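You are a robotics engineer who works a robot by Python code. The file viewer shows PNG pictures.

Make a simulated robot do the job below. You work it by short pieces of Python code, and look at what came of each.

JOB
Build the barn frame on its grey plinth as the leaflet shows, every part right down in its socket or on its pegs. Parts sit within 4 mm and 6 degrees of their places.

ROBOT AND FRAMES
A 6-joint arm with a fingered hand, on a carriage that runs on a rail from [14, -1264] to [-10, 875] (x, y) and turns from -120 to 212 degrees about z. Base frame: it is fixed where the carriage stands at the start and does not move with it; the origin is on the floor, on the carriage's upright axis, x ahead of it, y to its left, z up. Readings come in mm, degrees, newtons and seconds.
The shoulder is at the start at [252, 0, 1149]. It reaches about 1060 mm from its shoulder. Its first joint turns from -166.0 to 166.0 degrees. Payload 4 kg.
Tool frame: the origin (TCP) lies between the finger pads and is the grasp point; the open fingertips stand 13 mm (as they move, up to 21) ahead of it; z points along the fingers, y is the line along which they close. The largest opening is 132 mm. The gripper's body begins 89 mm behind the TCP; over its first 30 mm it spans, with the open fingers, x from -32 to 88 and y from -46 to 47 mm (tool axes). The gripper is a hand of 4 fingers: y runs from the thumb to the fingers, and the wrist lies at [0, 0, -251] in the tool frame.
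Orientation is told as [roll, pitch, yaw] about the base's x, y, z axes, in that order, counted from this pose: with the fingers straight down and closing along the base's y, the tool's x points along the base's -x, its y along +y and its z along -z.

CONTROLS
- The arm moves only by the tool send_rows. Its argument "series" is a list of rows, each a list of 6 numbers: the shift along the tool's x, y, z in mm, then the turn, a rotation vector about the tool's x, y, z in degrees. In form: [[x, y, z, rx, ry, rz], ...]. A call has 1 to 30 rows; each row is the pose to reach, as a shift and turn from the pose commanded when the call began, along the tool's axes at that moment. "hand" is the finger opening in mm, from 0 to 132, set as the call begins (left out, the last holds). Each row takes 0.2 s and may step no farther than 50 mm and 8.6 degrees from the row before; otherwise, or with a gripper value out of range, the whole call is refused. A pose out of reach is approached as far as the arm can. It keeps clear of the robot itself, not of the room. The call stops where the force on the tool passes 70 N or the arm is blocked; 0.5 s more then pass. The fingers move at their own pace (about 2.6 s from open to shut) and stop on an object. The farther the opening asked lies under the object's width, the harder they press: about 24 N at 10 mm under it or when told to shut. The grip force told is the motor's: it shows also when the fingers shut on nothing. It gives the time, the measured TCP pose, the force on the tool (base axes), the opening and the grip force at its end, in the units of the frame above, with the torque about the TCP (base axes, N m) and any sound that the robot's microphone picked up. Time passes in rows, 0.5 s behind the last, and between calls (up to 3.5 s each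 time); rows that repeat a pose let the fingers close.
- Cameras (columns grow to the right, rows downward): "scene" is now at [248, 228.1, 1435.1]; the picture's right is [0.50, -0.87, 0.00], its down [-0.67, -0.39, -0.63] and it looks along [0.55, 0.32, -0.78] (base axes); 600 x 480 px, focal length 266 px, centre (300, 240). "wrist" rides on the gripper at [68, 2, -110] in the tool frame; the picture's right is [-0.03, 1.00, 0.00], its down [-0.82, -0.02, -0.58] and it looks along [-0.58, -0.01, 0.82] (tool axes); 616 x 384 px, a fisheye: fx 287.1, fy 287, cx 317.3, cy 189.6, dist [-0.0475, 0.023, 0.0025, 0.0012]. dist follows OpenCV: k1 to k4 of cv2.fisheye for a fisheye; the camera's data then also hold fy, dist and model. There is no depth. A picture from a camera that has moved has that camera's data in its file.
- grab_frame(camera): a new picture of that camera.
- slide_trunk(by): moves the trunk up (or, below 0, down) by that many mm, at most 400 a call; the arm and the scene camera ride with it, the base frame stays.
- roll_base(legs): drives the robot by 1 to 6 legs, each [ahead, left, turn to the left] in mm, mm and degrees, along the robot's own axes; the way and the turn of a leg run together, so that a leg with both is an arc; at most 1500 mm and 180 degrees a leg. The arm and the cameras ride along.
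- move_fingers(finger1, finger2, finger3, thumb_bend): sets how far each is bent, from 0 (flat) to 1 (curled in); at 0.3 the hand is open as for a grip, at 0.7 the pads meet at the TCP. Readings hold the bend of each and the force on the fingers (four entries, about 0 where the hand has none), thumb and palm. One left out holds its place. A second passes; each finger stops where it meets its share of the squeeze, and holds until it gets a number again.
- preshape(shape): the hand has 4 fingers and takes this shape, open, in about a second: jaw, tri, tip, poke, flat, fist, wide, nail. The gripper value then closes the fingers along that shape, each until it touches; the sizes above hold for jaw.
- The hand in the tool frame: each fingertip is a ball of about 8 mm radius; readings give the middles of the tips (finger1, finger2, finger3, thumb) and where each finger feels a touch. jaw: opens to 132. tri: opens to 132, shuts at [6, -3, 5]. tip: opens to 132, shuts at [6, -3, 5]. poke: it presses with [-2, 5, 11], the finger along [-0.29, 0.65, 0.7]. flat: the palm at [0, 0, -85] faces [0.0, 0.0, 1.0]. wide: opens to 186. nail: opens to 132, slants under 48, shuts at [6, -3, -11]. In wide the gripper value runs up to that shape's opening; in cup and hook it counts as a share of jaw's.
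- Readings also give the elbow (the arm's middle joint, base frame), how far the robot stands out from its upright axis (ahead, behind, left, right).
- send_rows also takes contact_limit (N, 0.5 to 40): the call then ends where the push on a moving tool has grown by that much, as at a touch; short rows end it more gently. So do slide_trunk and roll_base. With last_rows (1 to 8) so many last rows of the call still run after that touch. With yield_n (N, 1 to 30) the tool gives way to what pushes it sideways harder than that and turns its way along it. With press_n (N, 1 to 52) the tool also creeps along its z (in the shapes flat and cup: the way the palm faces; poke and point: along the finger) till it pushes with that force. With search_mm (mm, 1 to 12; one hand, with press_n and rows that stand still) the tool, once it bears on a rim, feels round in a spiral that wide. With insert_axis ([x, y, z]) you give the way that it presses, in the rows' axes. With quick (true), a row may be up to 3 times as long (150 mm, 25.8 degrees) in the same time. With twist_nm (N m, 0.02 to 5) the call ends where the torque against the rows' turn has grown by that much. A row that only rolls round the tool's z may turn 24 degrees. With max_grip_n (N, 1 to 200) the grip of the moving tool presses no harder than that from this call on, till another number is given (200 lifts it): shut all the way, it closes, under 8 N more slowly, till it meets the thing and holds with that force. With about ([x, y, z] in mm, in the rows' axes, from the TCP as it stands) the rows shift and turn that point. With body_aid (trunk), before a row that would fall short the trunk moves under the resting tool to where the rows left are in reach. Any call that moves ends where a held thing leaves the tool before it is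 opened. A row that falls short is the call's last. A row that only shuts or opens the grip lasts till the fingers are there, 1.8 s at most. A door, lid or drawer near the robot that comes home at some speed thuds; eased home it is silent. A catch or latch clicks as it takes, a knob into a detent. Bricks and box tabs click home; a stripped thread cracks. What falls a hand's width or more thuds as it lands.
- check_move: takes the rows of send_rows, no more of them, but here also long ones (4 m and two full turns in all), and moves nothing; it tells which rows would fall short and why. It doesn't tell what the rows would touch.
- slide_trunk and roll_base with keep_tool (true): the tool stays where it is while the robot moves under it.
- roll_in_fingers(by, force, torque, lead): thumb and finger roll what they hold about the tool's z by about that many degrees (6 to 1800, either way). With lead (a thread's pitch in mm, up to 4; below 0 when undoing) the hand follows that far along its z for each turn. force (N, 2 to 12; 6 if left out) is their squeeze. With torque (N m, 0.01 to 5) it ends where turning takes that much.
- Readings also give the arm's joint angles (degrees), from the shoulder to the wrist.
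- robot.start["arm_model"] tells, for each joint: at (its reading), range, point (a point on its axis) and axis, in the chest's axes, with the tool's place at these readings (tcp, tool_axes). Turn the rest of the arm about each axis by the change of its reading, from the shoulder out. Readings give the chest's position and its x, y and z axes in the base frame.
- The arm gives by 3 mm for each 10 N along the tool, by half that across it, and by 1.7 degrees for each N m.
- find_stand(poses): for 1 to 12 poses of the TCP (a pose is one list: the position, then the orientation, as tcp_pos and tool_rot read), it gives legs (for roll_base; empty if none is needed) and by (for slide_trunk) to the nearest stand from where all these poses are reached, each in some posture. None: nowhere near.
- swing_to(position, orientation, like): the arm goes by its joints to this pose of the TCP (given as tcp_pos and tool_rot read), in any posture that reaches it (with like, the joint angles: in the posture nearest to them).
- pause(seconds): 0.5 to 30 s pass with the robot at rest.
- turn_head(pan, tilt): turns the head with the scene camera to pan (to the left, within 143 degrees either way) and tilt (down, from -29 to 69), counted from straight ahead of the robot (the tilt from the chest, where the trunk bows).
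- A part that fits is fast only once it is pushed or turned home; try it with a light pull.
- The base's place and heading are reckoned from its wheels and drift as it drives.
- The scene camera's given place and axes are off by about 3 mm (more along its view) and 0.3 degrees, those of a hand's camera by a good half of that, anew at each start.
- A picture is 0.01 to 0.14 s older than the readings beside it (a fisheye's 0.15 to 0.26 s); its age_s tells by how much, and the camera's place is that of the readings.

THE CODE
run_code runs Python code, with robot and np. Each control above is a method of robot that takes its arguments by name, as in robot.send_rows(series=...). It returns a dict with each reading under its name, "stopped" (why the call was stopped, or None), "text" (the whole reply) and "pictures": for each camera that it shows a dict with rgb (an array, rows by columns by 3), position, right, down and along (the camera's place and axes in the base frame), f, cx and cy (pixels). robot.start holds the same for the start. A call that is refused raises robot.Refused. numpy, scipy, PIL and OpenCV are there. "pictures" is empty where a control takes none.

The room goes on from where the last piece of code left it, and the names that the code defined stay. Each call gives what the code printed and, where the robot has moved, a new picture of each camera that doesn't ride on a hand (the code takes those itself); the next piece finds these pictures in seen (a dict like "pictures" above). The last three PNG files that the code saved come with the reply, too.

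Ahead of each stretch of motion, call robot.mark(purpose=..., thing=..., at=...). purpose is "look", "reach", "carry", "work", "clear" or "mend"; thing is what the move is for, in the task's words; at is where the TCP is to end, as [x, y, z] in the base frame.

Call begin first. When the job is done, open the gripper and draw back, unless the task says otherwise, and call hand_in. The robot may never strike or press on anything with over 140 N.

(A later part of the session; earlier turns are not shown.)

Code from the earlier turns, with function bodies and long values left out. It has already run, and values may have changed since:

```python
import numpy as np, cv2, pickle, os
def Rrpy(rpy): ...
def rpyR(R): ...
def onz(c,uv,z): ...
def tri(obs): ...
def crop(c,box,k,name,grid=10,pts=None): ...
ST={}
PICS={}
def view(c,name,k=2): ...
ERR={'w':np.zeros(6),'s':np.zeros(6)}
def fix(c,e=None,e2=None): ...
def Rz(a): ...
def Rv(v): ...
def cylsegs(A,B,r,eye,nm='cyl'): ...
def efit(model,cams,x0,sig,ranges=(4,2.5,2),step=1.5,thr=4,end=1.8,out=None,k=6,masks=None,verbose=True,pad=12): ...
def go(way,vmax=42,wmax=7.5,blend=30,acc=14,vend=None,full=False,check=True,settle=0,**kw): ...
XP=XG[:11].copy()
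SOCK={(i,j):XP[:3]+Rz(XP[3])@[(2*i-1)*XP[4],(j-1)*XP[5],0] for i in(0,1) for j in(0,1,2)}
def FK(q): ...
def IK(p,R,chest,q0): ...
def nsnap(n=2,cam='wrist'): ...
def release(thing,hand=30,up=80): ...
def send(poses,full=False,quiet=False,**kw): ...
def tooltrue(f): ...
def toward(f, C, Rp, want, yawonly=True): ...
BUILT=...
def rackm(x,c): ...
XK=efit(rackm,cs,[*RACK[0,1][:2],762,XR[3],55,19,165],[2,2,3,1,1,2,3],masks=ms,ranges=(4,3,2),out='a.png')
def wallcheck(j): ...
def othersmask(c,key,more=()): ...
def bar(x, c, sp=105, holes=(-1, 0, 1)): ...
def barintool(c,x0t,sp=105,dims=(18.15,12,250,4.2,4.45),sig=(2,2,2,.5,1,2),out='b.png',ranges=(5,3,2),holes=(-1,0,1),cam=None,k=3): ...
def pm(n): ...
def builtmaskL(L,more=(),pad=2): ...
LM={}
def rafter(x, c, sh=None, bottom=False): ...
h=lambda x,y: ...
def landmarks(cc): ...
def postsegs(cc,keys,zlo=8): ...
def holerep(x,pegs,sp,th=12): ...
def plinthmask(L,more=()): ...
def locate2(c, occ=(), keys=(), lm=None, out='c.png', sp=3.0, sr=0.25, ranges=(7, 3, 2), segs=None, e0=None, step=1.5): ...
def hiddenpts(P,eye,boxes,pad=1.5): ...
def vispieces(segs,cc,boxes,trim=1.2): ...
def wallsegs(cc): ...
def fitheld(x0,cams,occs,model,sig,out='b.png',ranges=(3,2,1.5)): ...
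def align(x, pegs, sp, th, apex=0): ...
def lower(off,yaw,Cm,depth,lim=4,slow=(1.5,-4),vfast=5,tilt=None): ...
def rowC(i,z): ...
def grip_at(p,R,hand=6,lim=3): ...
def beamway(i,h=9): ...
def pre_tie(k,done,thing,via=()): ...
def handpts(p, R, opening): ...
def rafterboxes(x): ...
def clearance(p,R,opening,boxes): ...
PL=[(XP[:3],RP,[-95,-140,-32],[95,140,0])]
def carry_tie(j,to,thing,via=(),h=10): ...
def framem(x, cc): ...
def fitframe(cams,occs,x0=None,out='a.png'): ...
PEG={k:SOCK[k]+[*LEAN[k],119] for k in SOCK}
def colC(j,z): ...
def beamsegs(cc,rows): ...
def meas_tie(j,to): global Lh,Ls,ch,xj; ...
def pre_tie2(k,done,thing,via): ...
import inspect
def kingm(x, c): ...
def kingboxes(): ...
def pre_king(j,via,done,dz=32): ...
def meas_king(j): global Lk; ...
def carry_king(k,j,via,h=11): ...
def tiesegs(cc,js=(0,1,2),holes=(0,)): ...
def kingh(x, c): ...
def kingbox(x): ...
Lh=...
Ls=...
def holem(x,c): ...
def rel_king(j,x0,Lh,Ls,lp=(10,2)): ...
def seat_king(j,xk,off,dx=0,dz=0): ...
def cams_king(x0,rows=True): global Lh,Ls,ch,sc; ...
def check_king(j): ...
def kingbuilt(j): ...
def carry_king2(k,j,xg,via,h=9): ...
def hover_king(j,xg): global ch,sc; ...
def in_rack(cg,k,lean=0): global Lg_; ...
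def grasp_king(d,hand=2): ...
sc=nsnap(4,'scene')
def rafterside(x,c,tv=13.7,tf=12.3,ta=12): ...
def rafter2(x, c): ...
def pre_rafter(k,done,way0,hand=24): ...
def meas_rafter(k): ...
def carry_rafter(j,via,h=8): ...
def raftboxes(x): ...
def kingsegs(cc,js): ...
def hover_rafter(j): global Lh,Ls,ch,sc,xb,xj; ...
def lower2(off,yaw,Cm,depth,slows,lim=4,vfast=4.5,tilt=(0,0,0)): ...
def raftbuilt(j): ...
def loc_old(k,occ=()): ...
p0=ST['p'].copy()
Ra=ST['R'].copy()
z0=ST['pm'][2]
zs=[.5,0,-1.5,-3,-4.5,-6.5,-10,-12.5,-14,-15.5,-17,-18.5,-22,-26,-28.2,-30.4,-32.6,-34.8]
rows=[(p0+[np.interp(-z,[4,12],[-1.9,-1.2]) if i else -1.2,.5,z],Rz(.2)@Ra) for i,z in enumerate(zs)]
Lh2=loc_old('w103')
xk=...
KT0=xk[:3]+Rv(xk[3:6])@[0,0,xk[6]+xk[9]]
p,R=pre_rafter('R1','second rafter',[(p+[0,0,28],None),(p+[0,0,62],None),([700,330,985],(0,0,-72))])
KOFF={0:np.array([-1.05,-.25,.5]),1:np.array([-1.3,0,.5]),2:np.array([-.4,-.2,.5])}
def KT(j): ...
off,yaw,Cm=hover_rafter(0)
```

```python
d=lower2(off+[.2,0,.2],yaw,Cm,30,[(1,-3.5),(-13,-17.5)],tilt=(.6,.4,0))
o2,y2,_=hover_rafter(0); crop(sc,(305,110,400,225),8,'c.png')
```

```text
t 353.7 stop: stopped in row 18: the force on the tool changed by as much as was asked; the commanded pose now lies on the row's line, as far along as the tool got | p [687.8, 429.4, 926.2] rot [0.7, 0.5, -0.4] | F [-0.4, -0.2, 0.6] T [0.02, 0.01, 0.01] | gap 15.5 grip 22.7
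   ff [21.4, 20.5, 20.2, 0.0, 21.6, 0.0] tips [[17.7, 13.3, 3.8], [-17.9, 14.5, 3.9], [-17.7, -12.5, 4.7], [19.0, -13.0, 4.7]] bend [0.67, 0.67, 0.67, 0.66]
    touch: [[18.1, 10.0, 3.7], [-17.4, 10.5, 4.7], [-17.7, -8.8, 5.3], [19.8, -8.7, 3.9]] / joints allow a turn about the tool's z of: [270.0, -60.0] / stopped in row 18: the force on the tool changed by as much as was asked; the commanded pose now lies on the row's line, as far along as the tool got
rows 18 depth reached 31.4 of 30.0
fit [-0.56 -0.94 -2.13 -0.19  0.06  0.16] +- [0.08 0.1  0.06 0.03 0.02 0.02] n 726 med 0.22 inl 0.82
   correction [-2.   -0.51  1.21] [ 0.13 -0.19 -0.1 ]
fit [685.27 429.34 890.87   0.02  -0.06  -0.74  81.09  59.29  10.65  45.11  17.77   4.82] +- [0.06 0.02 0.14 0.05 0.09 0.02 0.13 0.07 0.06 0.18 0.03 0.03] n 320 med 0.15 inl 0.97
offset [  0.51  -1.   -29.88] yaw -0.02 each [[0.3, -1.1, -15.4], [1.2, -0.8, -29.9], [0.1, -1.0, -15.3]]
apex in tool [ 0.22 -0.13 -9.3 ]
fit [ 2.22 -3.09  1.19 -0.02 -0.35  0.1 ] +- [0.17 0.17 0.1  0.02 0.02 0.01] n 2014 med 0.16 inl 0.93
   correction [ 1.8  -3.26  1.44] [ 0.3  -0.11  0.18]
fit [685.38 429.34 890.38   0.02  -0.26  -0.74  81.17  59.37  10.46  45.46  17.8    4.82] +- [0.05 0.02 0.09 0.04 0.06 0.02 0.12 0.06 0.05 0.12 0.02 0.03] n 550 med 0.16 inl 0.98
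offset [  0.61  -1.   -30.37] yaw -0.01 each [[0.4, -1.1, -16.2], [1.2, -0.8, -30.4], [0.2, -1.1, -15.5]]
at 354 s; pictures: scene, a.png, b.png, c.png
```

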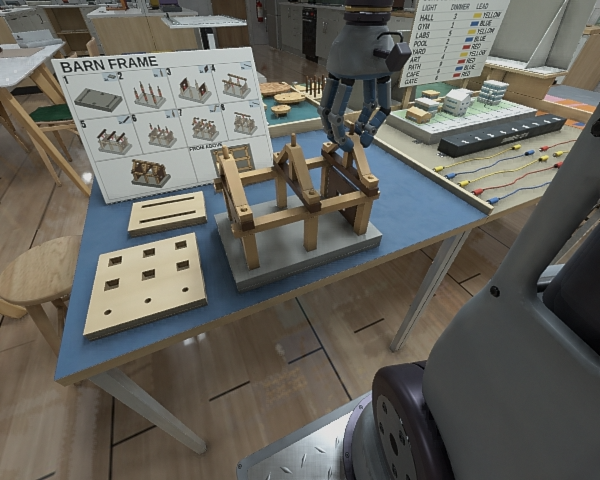

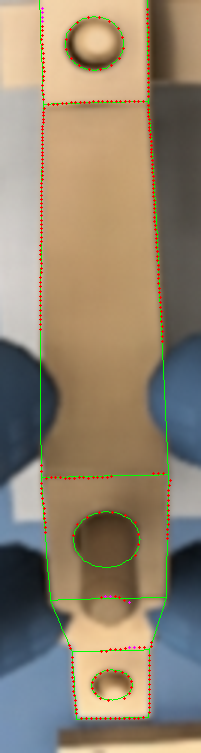

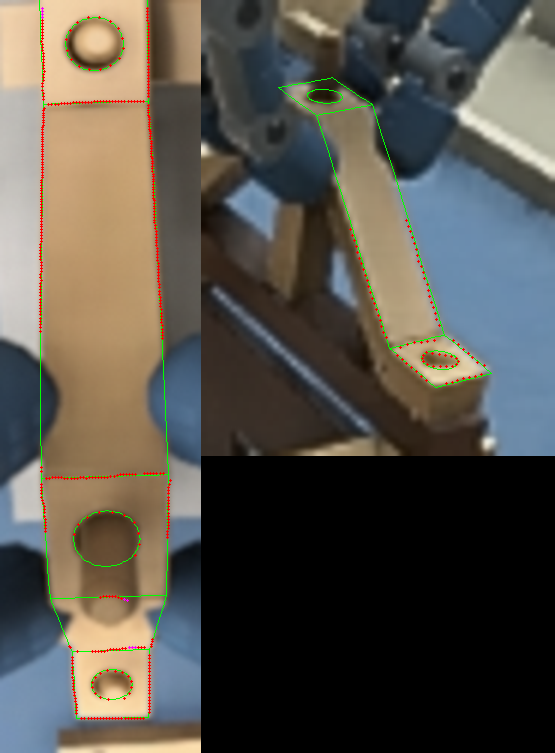

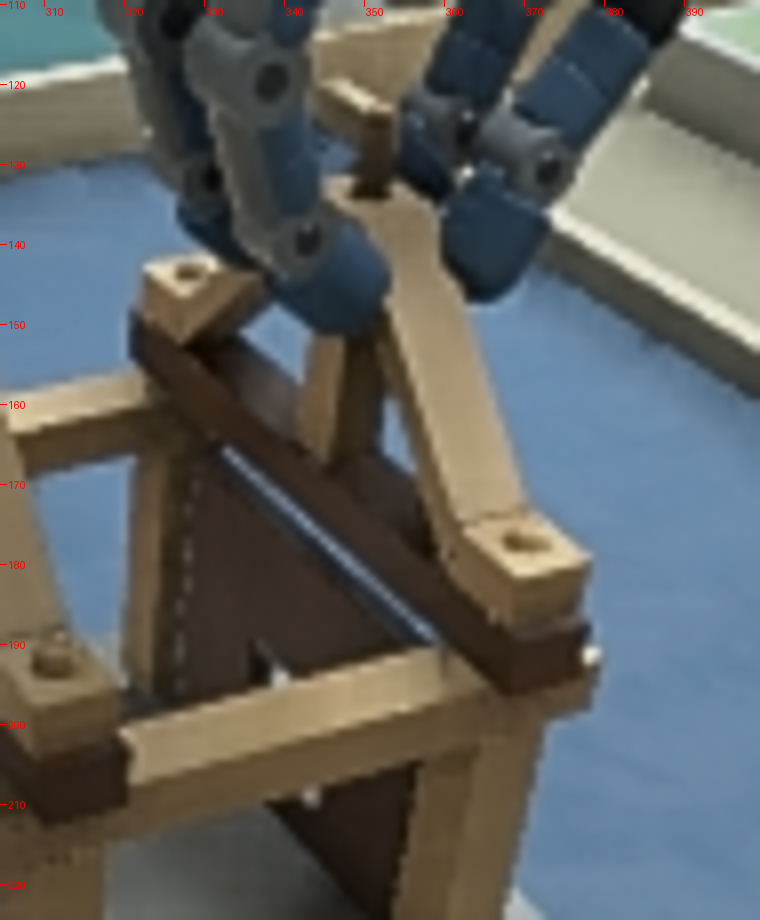

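```python
raftbuilt(0)
print([(k,PICS[k]['position'].round(0).tolist()) for k in PICS if k[0]=='w' and PICS[k]['position'][0]>800])
view(PICS['w93'],'a.png'); view(PICS['w78'] if 'w78' in PICS else PICS['w79'],'b.png')
print([k for k in PICS][-45:])
```

```text
[('w38', [838.0, 833.0, 983.0]), ('w39', [839.0, 832.0, 945.0]), ('w46', [891.0, 828.0, 979.0]), ('w54', [837.0, 596.0, 893.0]), ('w55', [834.0, 596.0, 870.0]), ('w56', [836.0, 597.0, 863.0]), ('w61', [877.0, 593.0, 887.0]), ('w65', [850.0, 367.0, 893.0]), ('w66', [832.0, 421.0, 888.0]), ('w70', [885.0, 346.0, 892.0]), ('w73', [960.0, 366.0, 891.0])]
['s69', 'w70', 'w71', 's72', 'w73', 'w74', 's75', 's76', 'w77', 'w78', 'w79', 'w80', 's81', 'w82', 's83', 'w84', 'w85', 'w86', 'w87', 's88', 'w89', 's90', 'w91', 'w92', 'w93', 's94', 'w95', 's96', 'w97', 'w98', 's99', 'w100', 's101', 'w102', 'w103', 's104', 'w105', 's106', 'w107', 's108', 'w109', 'w110', 's111', 'w112', 's113']
at 354 s; pictures: a.png, b.png
```

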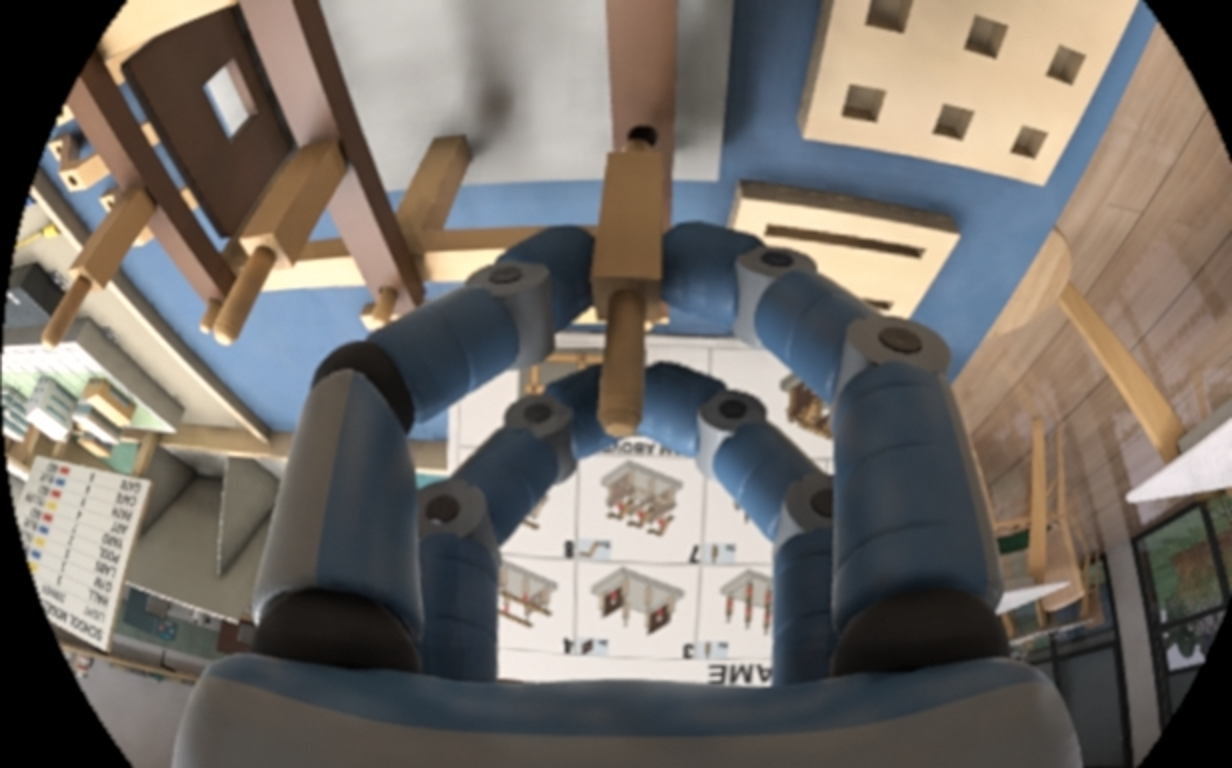

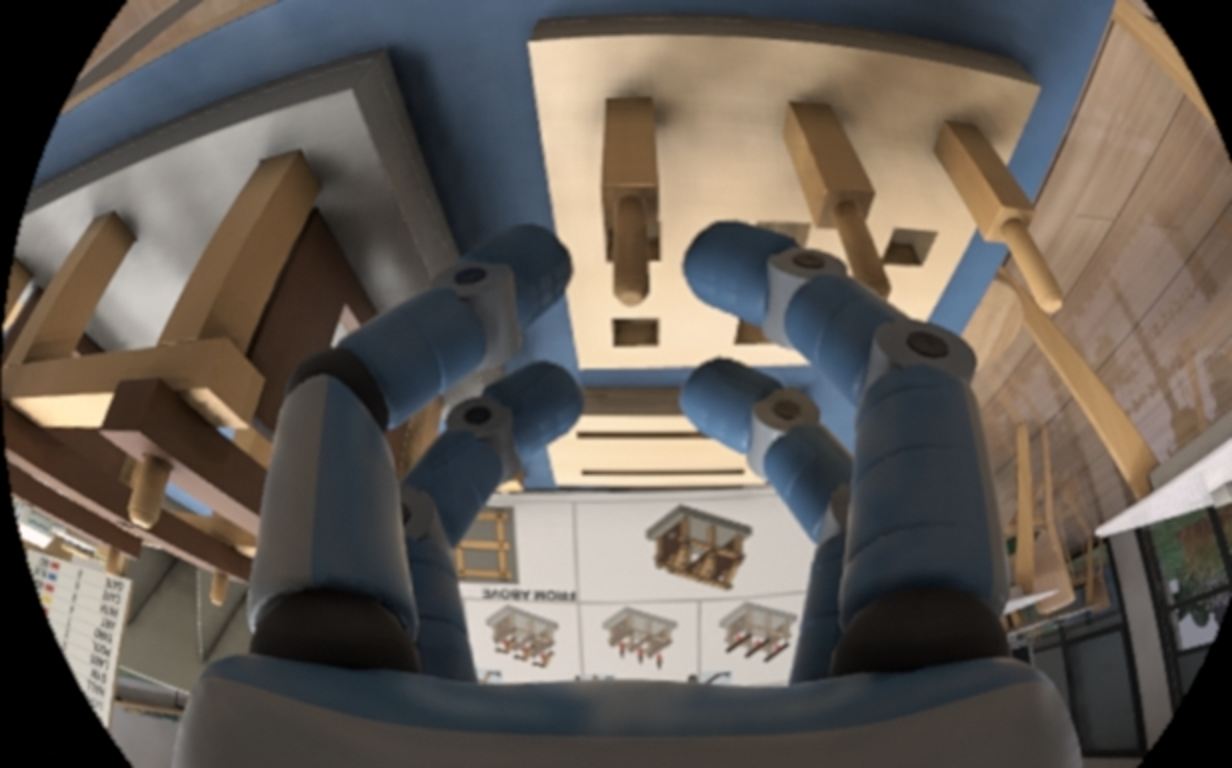

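```python
view(PICS['w61'],'a.png'); view(PICS['w80'],'b.png'); view(PICS['w56'],'c.png')
```

```text
at 354 s; pictures: a.png, b.png, c.png
```

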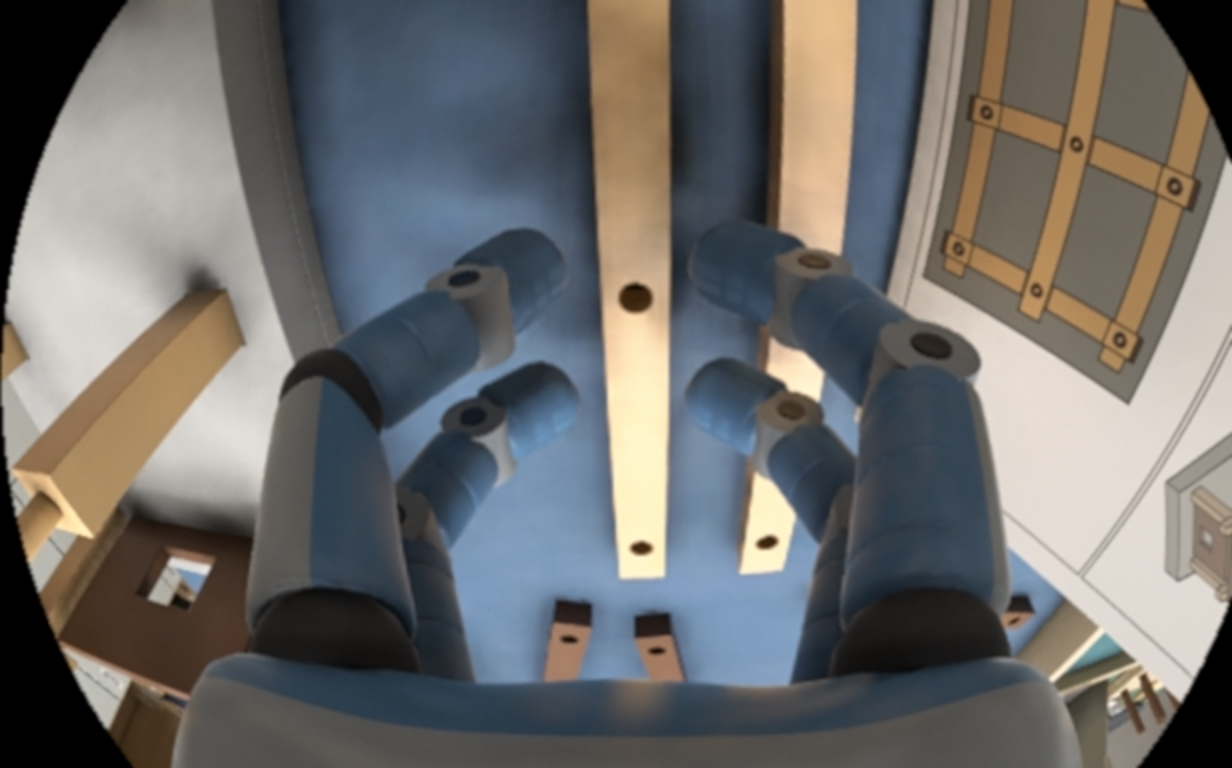

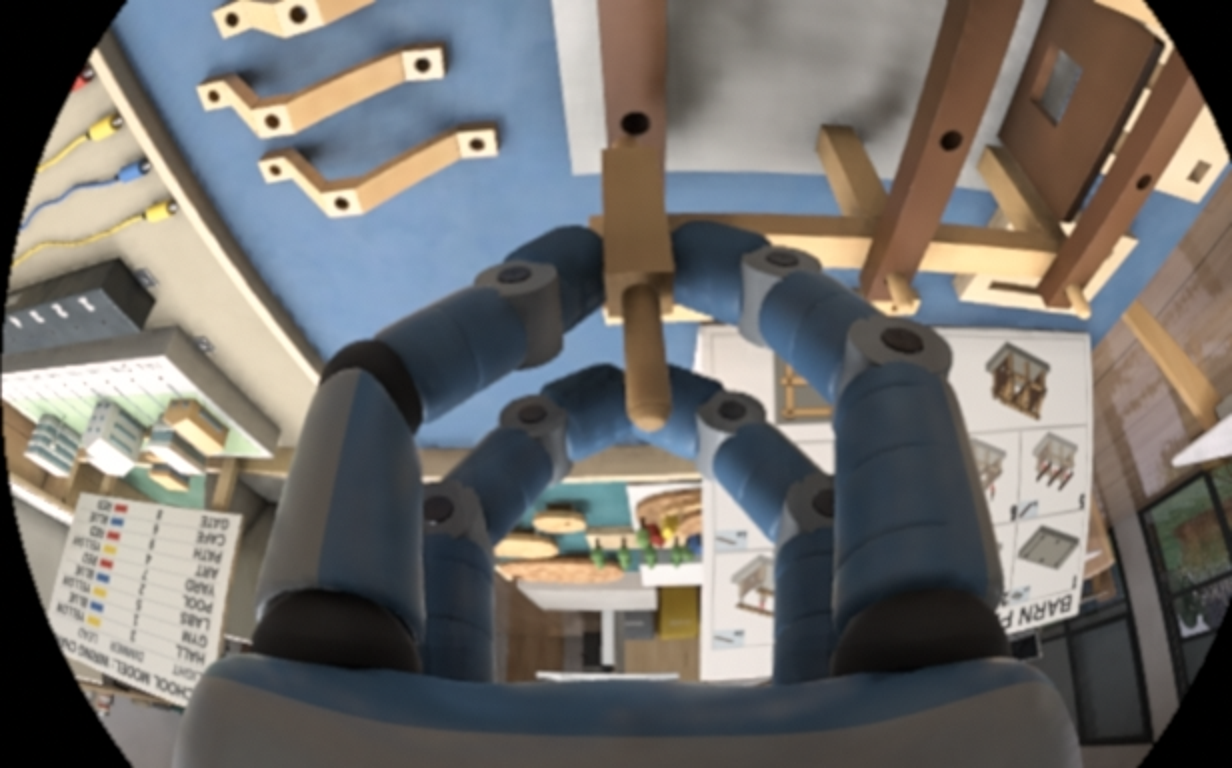

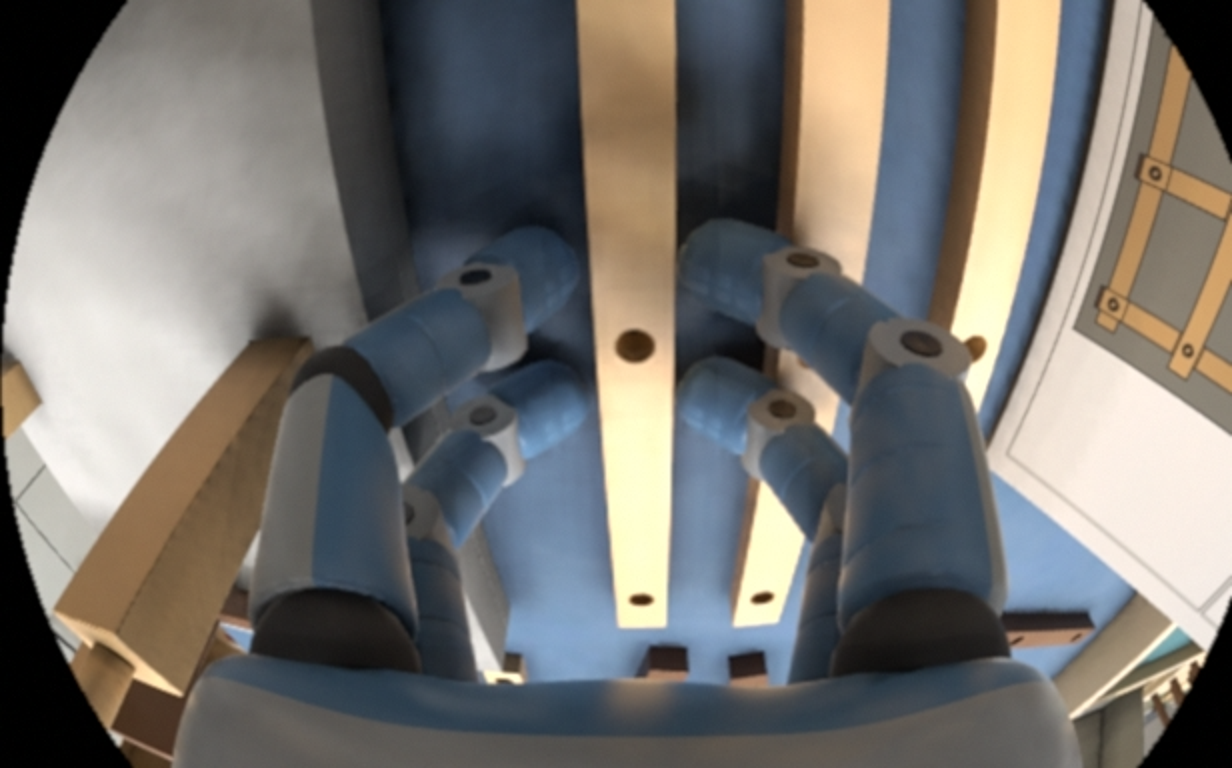

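```python
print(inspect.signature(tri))
a,b=fix(PICS['w61']),fix(PICS['w56'])
prs={'A':((987,113),(1156,174)),'D':((958,249),(1114,304)),'E':((1037,291),(1188,351)),'G':((923,277),(1073,327)),'I':((1084,577),(1199,612))}
PP=[]
for k,(u,v) in prs.items():
    r=tri([(a,*h(*u)),(b,*h(*v))]) if False else None
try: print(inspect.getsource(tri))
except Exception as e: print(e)
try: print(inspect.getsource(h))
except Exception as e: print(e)
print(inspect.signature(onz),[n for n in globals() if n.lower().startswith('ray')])
```

```text
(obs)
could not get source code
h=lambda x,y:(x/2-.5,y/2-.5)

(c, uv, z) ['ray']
at 354 s; pictures: none, as the robot has not moved
```

```python
PP=[]
for k,(u,v) in prs.items():
    r=tri([(a,h(*u)),(b,h(*v))]); print(k,r); PP.append(r[0] if isinstance(r,tuple) else r)
PP=np.array(PP); A_=np.c_[np.ones(len(PP)),PP[:,1]-525,PP[:,2]-743]; co=np.linalg.lstsq(A_,PP[:,0],rcond=None)[0]; print(co,np.degrees(np.arctan(co[1:])),A_@co-PP[:,0])
print('foot',[onz(a,h(*u),743.5).round(1) for u in((932,20),(918,150),(893,285))],[onz(b,h(*u),743.5).round(1) for u in((1110,20),(1075,220),(989,462))])
xB=efit(lambda x,c:bar(x,c,105),[a],[925.3,524.5,757,0,0,-88.4,18,14,250,4.3,4.3],[3,3,.3,.1,.1,2,.3,.1,.5,.3,.4],ranges=(5,3,2),out='b.png',k=3)
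```

```text
A (array([961.91, 583.75, 767.35]), [0.18054363885450422, 0.18165431961317857])
D (array([960.12, 546.95, 767.72]), [0.5383849094141019, 0.5339023371736223])
E (array([973.42, 546.  , 788.56]), [0.28716291425516405, 0.2771487117407912])
G (array([956.26, 534.35, 758.87]), [0.6604756815205092, 0.6597501819738558])
I (array([1001.7 ,  479.58,  828.97]), [0.14995298738130056, 0.14094429519398957])
[945.43  -0.01   0.64] [-0.38 32.82] [-1.16  1.1   1.25 -0.66 -0.53]
foot [array([[956.4, 605.4, 743.5]]), array([[956. , 567. , 743.5]]), array([[955.1, 523.7, 743.5]])] [array([[959.2, 619.8, 743.5]]), array([[959.4, 561.2, 743.5]]), array([[959. , 469.7, 743.5]])]
fit [921.98 526.49 756.97  -0.06  -0.06 -88.47  17.97  14.   250.19   4.06   4.3 ] +- [0.1  0.45 0.29 0.09 0.09 0.03 0.05 0.1  0.34 0.09 0.4 ] n 277 med 0.08 inl 0.99
at 354 s; pictures: b.png
```

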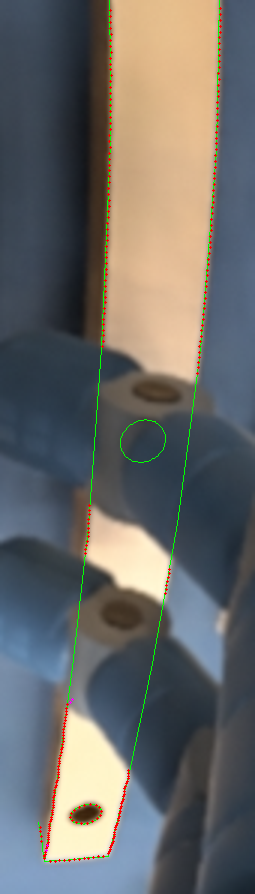

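```python
keepB=list(BUILT); BUILT[:]=keepB[:14]; print([ (np.round(b_[0]).tolist(),b_[3]) for b_ in BUILT])
a=locate2(PICS['w61'],[],keys=list(SOCK),ranges=(8,4,2),out='a.png'); b=locate2(PICS['w56'],[],keys=list(SOCK),ranges=(8,4,2),out='c.png')
BUILT[:]=keepB
PP=np.array([tri([(a,h(*u)),(b,h(*v))])[0] for u,v in prs.values()]); print(PP)
A_=np.c_[np.ones(len(PP)),PP[:,1]-525,PP[:,2]-743]; co=np.linalg.lstsq(A_,PP[:,0],rcond=None)[0]; print(co,np.degrees(np.arctan(co[1:])),A_@co-PP[:,0])
print('foot',[onz(a,h(*u),743.5).round(1) for u in((932,20),(918,150),(893,285))],[onz(b,h(*u),743.5).round(1) for u in((1110,20),(1075,220),(989,462))])
for cc in(a,b): xB=efit(lambda x,c:bar(x,c,105),[cc],[925.3,524.5,757,0,0,-88.4,18,14,250,4.3,4.3],[3,3,.3,.1,.1,2,.3,.1,.5,.3,.4],ranges=(5,3,2))
```

```text
[([616.0, 431.0, 775.0], [9, 9, 75]), ([616.0, 431.0, 775.0], [4, 4, 119]), ([616.0, 536.0, 775.0], [9, 9, 75]), ([616.0, 536.0, 775.0], [4, 4, 119]), ([617.0, 641.0, 775.0], [9, 9, 75]), ([617.0, 641.0, 775.0], [4, 4, 119]), ([756.0, 430.0, 775.0], [9, 9, 75]), ([756.0, 430.0, 775.0], [4, 4, 119]), ([756.0, 535.0, 775.0], [9, 9, 75]), ([756.0, 535.0, 775.0], [4, 4, 119]), ([757.0, 640.0, 775.0], [9, 9, 75]), ([757.0, 640.0, 775.0], [4, 4, 119]), ([686.0, 430.0, 775.0], [54, 4, 75]), ([687.0, 640.0, 775.0], [54, 4, 75])]
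fit [ 1.75  0.86 -0.97 -0.07  0.16  0.09] +- [0.12 0.08 0.09 0.03 0.05 0.03] n 412 med 0.18 inl 0.95
   correction [ 1.75 -0.17  1.29] [-0.08 -0.18  0.02]
fit [ 1.36  1.46 -0.42  0.17 -0.06  0.12] +- [0.04 0.08 0.05 0.04 0.02 0.03] n 366 med 0.12 inl 0.99
   correction [ 1.33 -0.99  1.19] [ 0.17 -0.03 -0.13]
[[ 965.46  582.9   766.83]
 [ 964.08  545.24  766.63]
 [ 977.74  544.19  787.85]
 [ 960.29  532.28  757.39]
 [1008.89  474.27  828.32]]
[950.38  -0.03   0.66] [-1.95 33.36] [-1.36  1.16  1.51 -0.69 -0.62]
foot [array([[959.5, 605.2, 743.5]]), array([[959.1, 566.3, 743.5]]), array([[958.2, 522.6, 743.5]])] [array([[962. , 619.1, 743.5]]), array([[961.9, 560. , 743.5]]), array([[960.9, 467.9, 743.5]])]
fit [924.69 524.13 757.07  -0.08  -0.08 -88.44  18.18  14.   250.47   4.11   4.3 ] +- [0.11 0.45 0.29 0.09 0.09 0.03 0.05 0.1  0.34 0.09 0.4 ] n 273 med 0.08 inl 0.99
fit [924.77 524.5  757.04  -0.01  -0.02 -88.72  18.26  14.   250.     4.3    4.29] +- [0.23 0.25 0.29 0.1  0.1  0.08 0.06 0.1  0.5  0.3  0.12] n 193 med 0.05 inl 1.00
at 354 s; pictures: a.png, c.png
```

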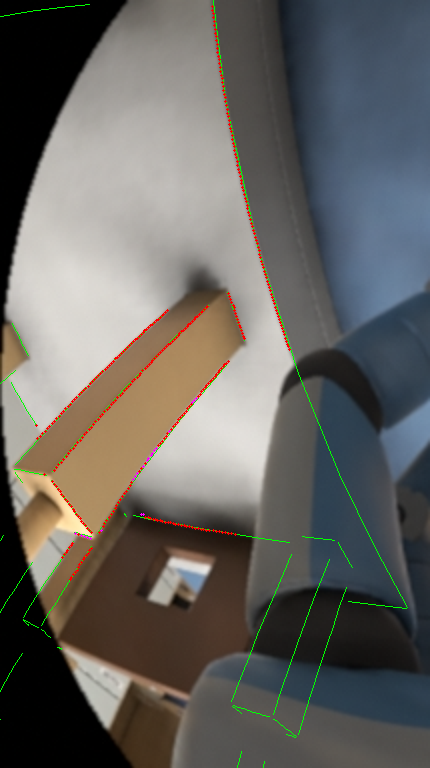

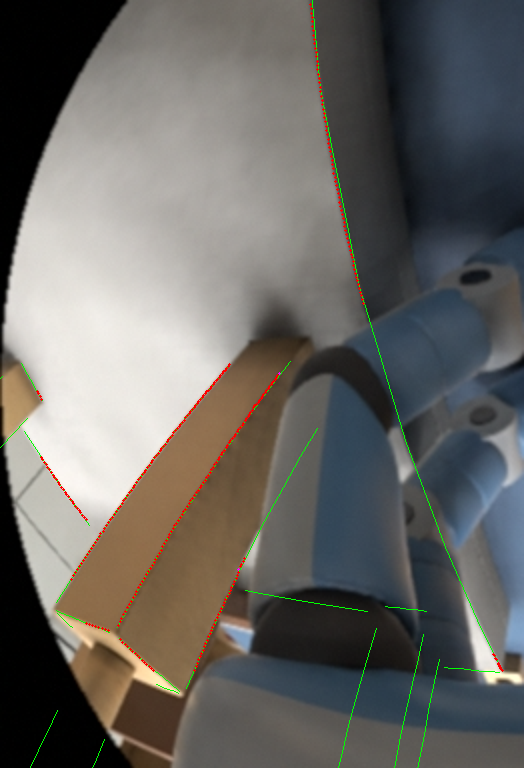

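```python
def leafclear(p,R,op):
    P,r=handpts(p,R,op); d=(951+.6*(P[:,2]-743)-P[:,0])*.857-r; i=d.argmin(); return round(d[i],1),P[i].round(0).tolist()
OBr=(0,0,-88.5)
for op in (24,50,60,70,80,90):
    x_=944-(op/2+8); print(op,x_,leafclear(np.array([x_,524.5,756.5]),Rrpy(OBr),op),clearance(np.array([x_,524.5,756.5]),Rrpy(OBr),op,BUILT+[PL] if isinstance(PL,tuple) else BUILT))
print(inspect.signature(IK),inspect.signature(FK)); print(r.keys()); print(r['elbow'] if 'elbow' in r else '')
```

```text
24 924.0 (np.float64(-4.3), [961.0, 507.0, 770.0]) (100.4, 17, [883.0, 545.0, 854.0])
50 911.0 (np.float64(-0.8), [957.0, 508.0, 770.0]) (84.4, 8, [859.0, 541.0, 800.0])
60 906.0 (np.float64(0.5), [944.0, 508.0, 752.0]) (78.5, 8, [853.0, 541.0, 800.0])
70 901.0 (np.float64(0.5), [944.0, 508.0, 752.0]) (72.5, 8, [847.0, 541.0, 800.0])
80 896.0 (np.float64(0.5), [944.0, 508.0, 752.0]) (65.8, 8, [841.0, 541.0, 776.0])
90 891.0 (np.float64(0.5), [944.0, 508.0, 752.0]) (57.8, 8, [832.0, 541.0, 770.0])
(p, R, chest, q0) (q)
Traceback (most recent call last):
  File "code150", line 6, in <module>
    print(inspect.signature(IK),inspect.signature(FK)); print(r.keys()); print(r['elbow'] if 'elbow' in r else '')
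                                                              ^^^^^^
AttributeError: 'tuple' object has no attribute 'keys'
at 354 s; pictures: none, as the robot has not moved
```

```python
release('third rafter',hand=24); p=ST['p']; G=np.array([902.,524.5,757.])
robot.mark(purpose='reach',thing='ridge',at=G.tolist())
r=go([(p+[0,0,28],None),(p+[0,0,62],None),([850,490,975],(0,0,-70)),(G+[-4,0,90],OBr),(G+[0,0,27],OBr)],vmax=40,acc=12,vend=8,blend=25,settle=2,hand=72,full=True)
print(r['text'])
c=nsnap(); view(c,'a.png'); f=fix(c)
xB=efit(lambda x,c:bar(x,c,105),[f],[924,524.5,757,0,0,-88.5,18.1,14,250.2,4.3,4.3],[3,3,2,.1,.1,2,.1,.1,.4,.3,.4],ranges=(8,5,3,2),out='b.png',k=3)
tp,tR=tooltrue(f); print('ridge in tool',tR.T@(xB[:3]-tp))
```

```text
t 359.9 stop: None | p [899.2, 524.5, 783.0] rot [-0.2, -0.2, -88.3] | F [-1.1, 0.1, 0.2] T [0.0, 0.0, -0.01] | gap 71.5 grip 0.0
   ff [0.0, 0.0, 0.1, 0.0, 0.1, 0.0] tips [[18.0, 43.4, 4.5], [-18.0, 44.3, 5.2], [-18.6, -44.3, 4.8], [19.1, -43.8, 5.4]] bend [0.49, 0.48, 0.48, 0.48]
    mean force: [0.04, 0.1, -0.03] / joints allow a turn about the tool's z of: [170.0, -170.0]
    arrival error [-2.8  0.  -1. ] [-0.21  0.19  0.2 ]
clock: 359.9
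tcp_pos: [899.2, 524.5, 783.0]
tool_rot: [-0.2, -0.2, -88.3]
wrist_force: [-1.1, 0.1, 0.2]
mean force: [0.04, 0.1, -0.03]
wrist_torque: [0.0, 0.0, -0.01]
finger_gap: 71.5
grip_force: 0.0
shape: jaw
bend: [0.49, 0.48, 0.48, 0.48]
finger forces: [0.0, 0.0, 0.1, 0.0, 0.1, 0.0]
fingertips: [[18.0, 43.4, 4.5], [-18.0, 44.3, 5.2], [-18.6, -44.3, 4.8], [19.1, -43.8, 5.4]]
joint angles: [0.7, 28.6, 0.0, 87.6, -0.2, 64.0, -2.7]
elbow: [544.9, 529.0, 1166.7]
joints allow a turn about the tool's z of: [170.0, -170.0]
trunk travel left (down, up): [-126.0, 502.0]
robot x, y, heading: [-5.4, 536.8, -0.2]
stands out: [977.0, 300.0, 571.0, 2033.0]
chest position: [307.0, 535.1, 810.7]
chest axes: [[1.0, -0.0045, 0.0], [0.0045, 1.0, 0.0], [0.0, 0.0, 1.0]]
head pan, tilt: [-24.0, 43.0]
fit [922.41 526.03 756.85  -0.04  -0.05 -88.5   18.11  14.   250.42   4.04   4.43] +- [0.05 0.18 0.29 0.09 0.09 0.02 0.04 0.1  0.3  0.09 0.05] n 452 med 0.11 inl 0.99
ridge in tool [-0.6  23.66 25.45]
at 360 s; pictures: scene, a.png, b.png
```

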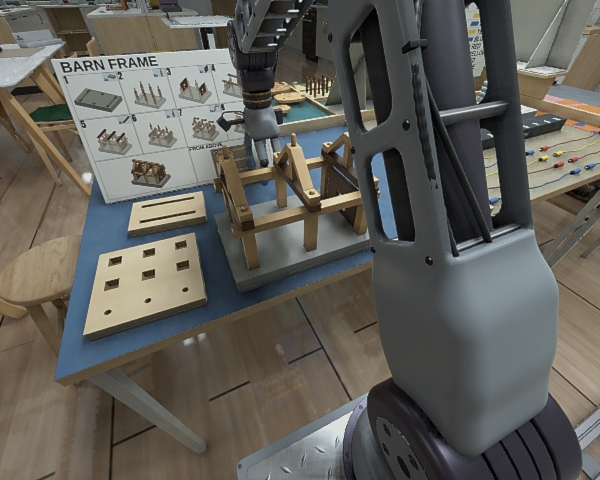

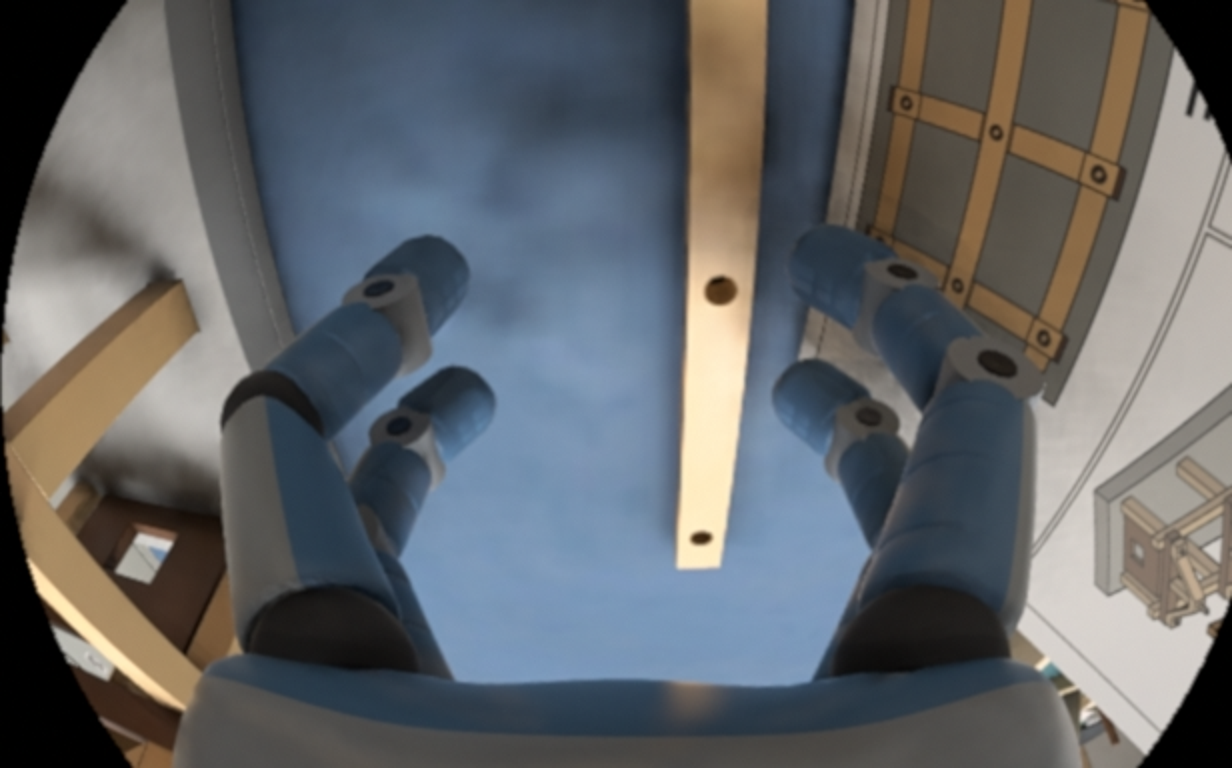

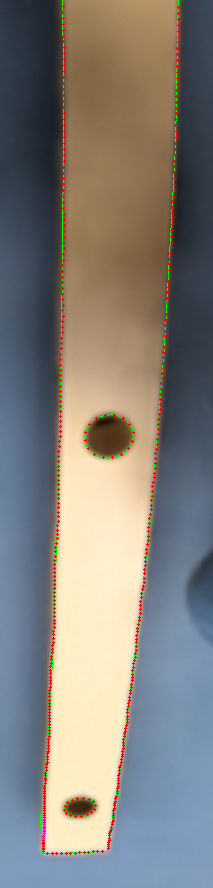

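```python
p,R=toward(f,xB[:3],Rv(xB[3:6]),[0,23.9,-.3]); print(p-ST['p'],rpyR(R))
d=p[2]-ST['p'][2]
r=go([(p-[-.8,0,d*.5],R),(p,R)],vmax=6,acc=5,vend=2,blend=4,contact_limit=2.5,full=True)
c=nsnap(); view(c,'a.png'); f=fix(c); tp,tR=tooltrue(f)
x2=efit(lambda x,c:bar(x,c,105),[f],np.r_[tp+tR@[0,24,0],0,0,-88.5,18.1,14,250.2,4.1,4.4],[3,3,2,.1,.1,2,.1,.1,.4,.3,.4],ranges=(8,5,3,2),out='b.png',k=3)
print('ridge in tool',tR.T@(x2[:3]-tp))
```

```text
[ -0.32  -0.56 -25.75] [ -0.19  -0.06 -88.68]
t 361.7 stop: None | p [900.0, 525.7, 757.2] rot [-0.2, -0.2, -88.8] | F [-1.1, 0.4, 0.2] T [-0.01, -0.03, 0.0] | gap 71.5 grip 0.1
   ff [0.0, 0.0, 0.0, 0.1, 0.0, 0.0] tips [[18.0, 43.4, 4.5], [-18.0, 44.3, 5.2], [-18.6, -44.3, 4.8], [19.1, -43.8, 5.4]] bend [0.49, 0.48, 0.48, 0.48]
    joints allow a turn about the tool's z of: [170.0, -170.0]
fit [922.21 525.8  757.58  -0.06  -0.11 -88.52  18.13  14.   250.32   4.03   4.51] +- [0.05 0.18 0.25 0.09 0.09 0.02 0.04 0.1  0.31 0.09 0.05] n 499 med 0.11 inl 0.99
ridge in tool [-0.63 23.46  0.91]
at 362 s; pictures: scene, a.png, b.png
```

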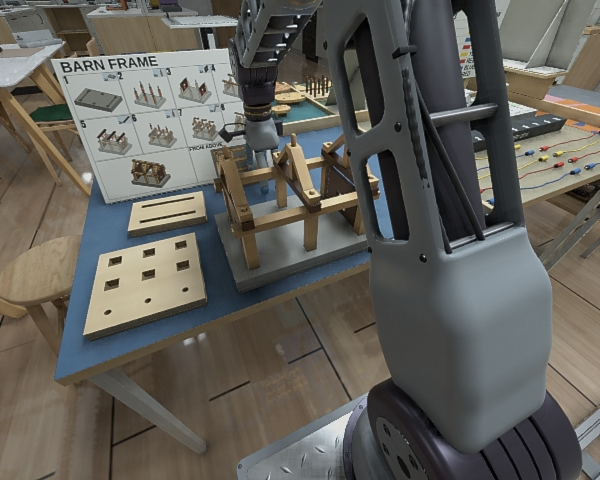

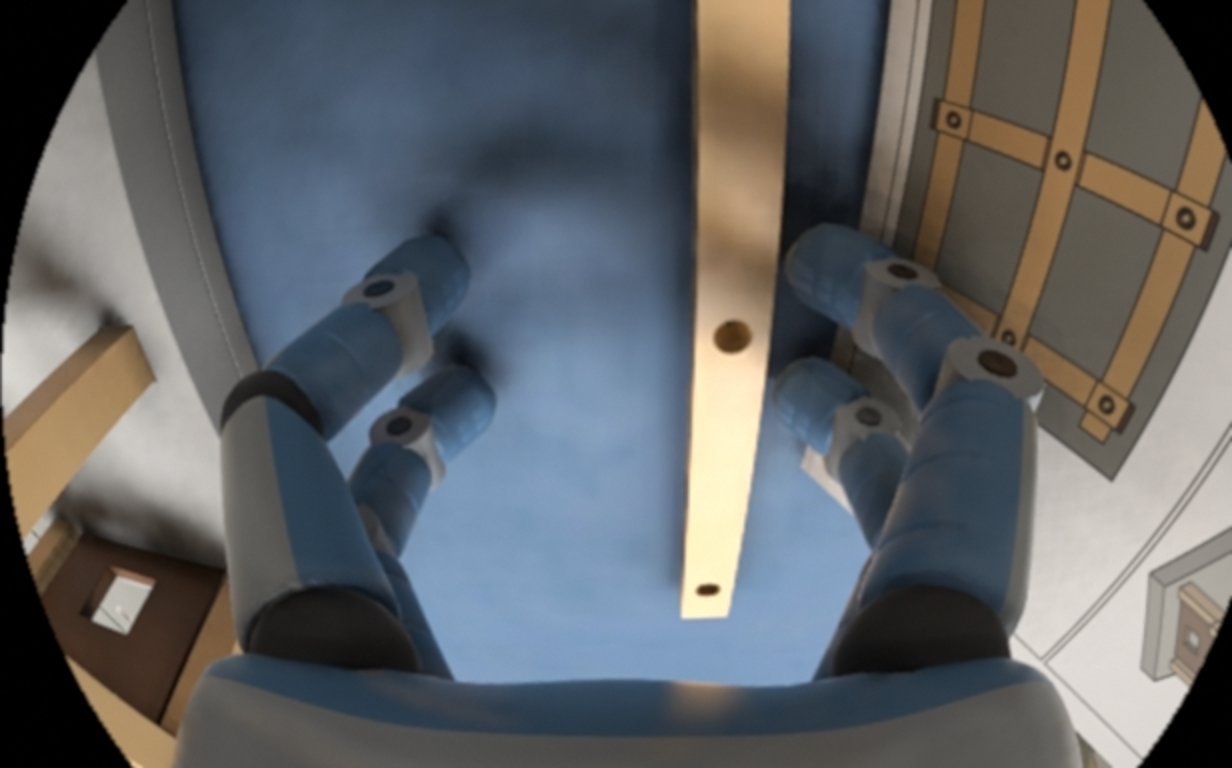

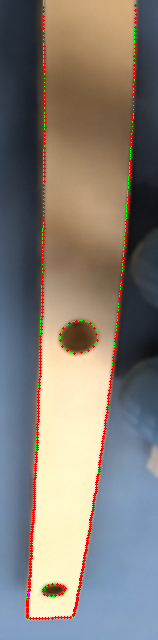

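```python
r=send([(ST['p']+[0,0,-1.2],ST['R'].copy())]*8,hand=6,full=True)
c=nsnap(); view(c,'a.png'); xb=barintool(c,[0,0,0],dims=(18.1,14,250.2,4.1,4.45),sig=(3,4,2,1.5,1,2),ranges=(12,6,3,2))
```

```text
t 363.6 stop: None | p [899.6, 524.9, 756.6] rot [-0.2, -0.2, -88.8] | F [0.2, -0.6, 0.1] T [0.01, 0.01, 0.0] | gap 17.0 grip 24.2
   ff [20.7, 20.2, 20.0, 0.1, 21.1, 0.0] tips [[17.6, 14.2, 3.1], [-18.4, 13.6, 3.5], [-18.0, -14.0, 4.5], [18.8, -12.9, 3.7]] bend [0.67, 0.67, 0.67, 0.65]
    mean force: [-0.01, -0.25, 0.06] / touch: [[17.8, 8.9, 3.9], [-18.4, 9.1, 3.5], [-17.8, -8.8, 3.9], [18.9, -9.3, 4.4]] / joints allow a turn about the tool's z of: [170.0, -170.0]
fit [899.08 524.37 759.64  -0.1    0.06 -88.89  18.13  14.   250.32   4.03   4.45] +- [0.01 0.21 0.3  0.55 0.54 0.01 0.05 0.1  0.19 0.09 0.04] n 403 med 0.12 inl 1.00
bar in tool [-1.08 -0.48 -2.64] rot vs tool [ 0.13  0.01 -0.24]
at 364 s; pictures: scene, a.png, b.png
```

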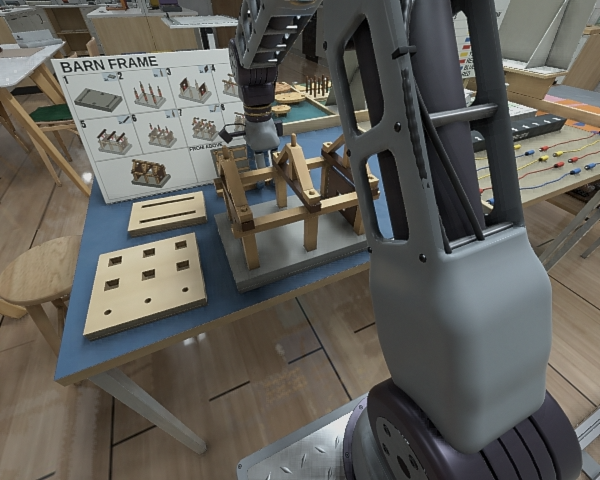

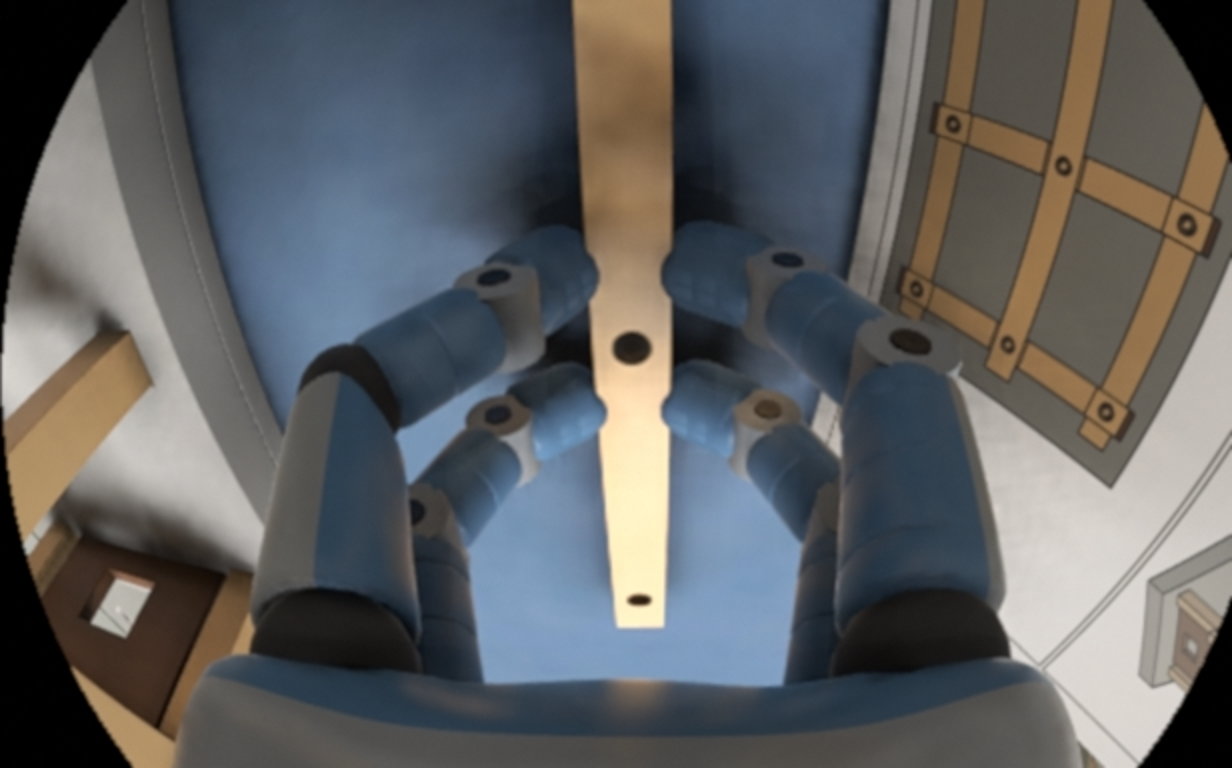

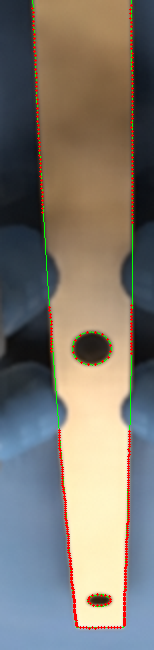

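```python
del LM['B2']
sc=nsnap(4,'scene')
RX={j:np.r_[((PEG[0,j]+PEG[1,j])/2)[:2],890.4,0,0,XP[3],81,59.4,10.9,45.1,17.9,4.6] for j in range(3)}
RX[0][:2]=685.3,429.6; RX[1][:2]=685.0,535.5; RX[2][:2]=686.6,639.8
def raftsegs(cc,js=(0,1,2)): return [(a,b,'r%d'%j+n) for j in js for a,b,n in rafter(RX[j],cc) if n[0]!='c']
def loc_all(c,occ=(),out=None,js=(0,1,2)):
    lm=lambda cc:beamsegs(cc,(0,1))+tiesegs(cc,holes=())+rackm(XK,cc)+raftsegs(cc,js)
    if c.get('model'): L=locate2(c,list(occ),keys=list(SOCK),lm=lm,ranges=(6,3,2),out=out)
    else: L=locate2(c,list(occ),keys=list(SOCK),lm=lm,out=out,sp=4,sr=.4,ranges=(2.5,2,1.5),e0=ERR['s2'],step=1)
    L['skip']=(); return L
def pegm(x,c):
    C=np.array([x[0],x[1],x[2]]); o=cylsegs(C-[0,0,15.5],C-[0,0,3.5],x[3]/2,c['position'],'g')
    e=C-c['position']; a0=np.arctan2(e[1],e[0]); an=a0+np.radians(np.linspace(-45,45,8))
    P=C+np.c_[2.6*np.cos(an),2.6*np.sin(an),np.zeros(8)]; return o+[(P[i],P[i+1],'ct%d'%i) for i in range(7)]
Ls=loc_all(sc,out='c.png'); La=loc_all(PICS['w112'],js=(1,2)); Lb=loc_all(PICS['w110'],raftboxes(np.r_[682.2,430.1,927.8,0,0,-.5]),js=(1,2))
nm=lambda cs:[np.zeros(c_['rgb'].shape[:2],bool) for c_ in cs]
TIP={}
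for j,cs in((0,[La,Ls]),(1,[La,Lb,Ls]),(2,[La,Lb,Ls])):
    x=efit(pegm,cs,np.r_[KT(j),7.9],[1.5,1.5,1,.2],ranges=(3,2,1.5),step=.7,thr=2.5,end=.3,masks=nm(cs),out=['a.png','b.png',None][j],k=10); TIP[j]=x[:3]; print(j,x[:3]-KT(j))
```

```text
fit [ 2.37 -3.8   0.96 -0.09 -0.35  0.08] +- [0.14 0.15 0.09 0.02 0.02 0.01] n 2309 med 0.17 inl 0.90
   correction [ 2.03 -3.52  2.11] [ 0.31 -0.04  0.2 ]
fit [-1.06 -1.05 -1.88 -0.19  0.15  0.22] +- [0.06 0.08 0.04 0.02 0.01 0.01] n 1070 med 0.29 inl 0.79
   correction [-1.97 -1.01  0.93] [ 0.25 -0.2  -0.1 ]
fit [-0.92 -0.87 -1.49 -0.3   0.3   0.1 ] +- [0.07 0.09 0.05 0.02 0.01 0.01] n 1148 med 0.26 inl 0.85
   correction [-1.6  -0.86  0.72] [ 0.29 -0.31  0.09]
fit [683.66 429.31 954.56   7.65] +- [0.31 0.02 0.4  0.06] n 78 med 0.14 inl 0.85
0 [-0.39 -0.86  0.81]
fit [684.76 534.99 953.59   8.02] +- [0.08 0.1  0.11 0.07] n 125 med 0.20 inl 0.86
1 [-0.03 -0.3  -0.16]
fit [687.   639.72 953.94   7.52] +- [0.09 0.14 0.13 0.11] n 82 med 0.23 inl 0.79
2 [ 0.42 -0.24  0.19]
at 364 s; pictures: c.png, a.png, b.png
```

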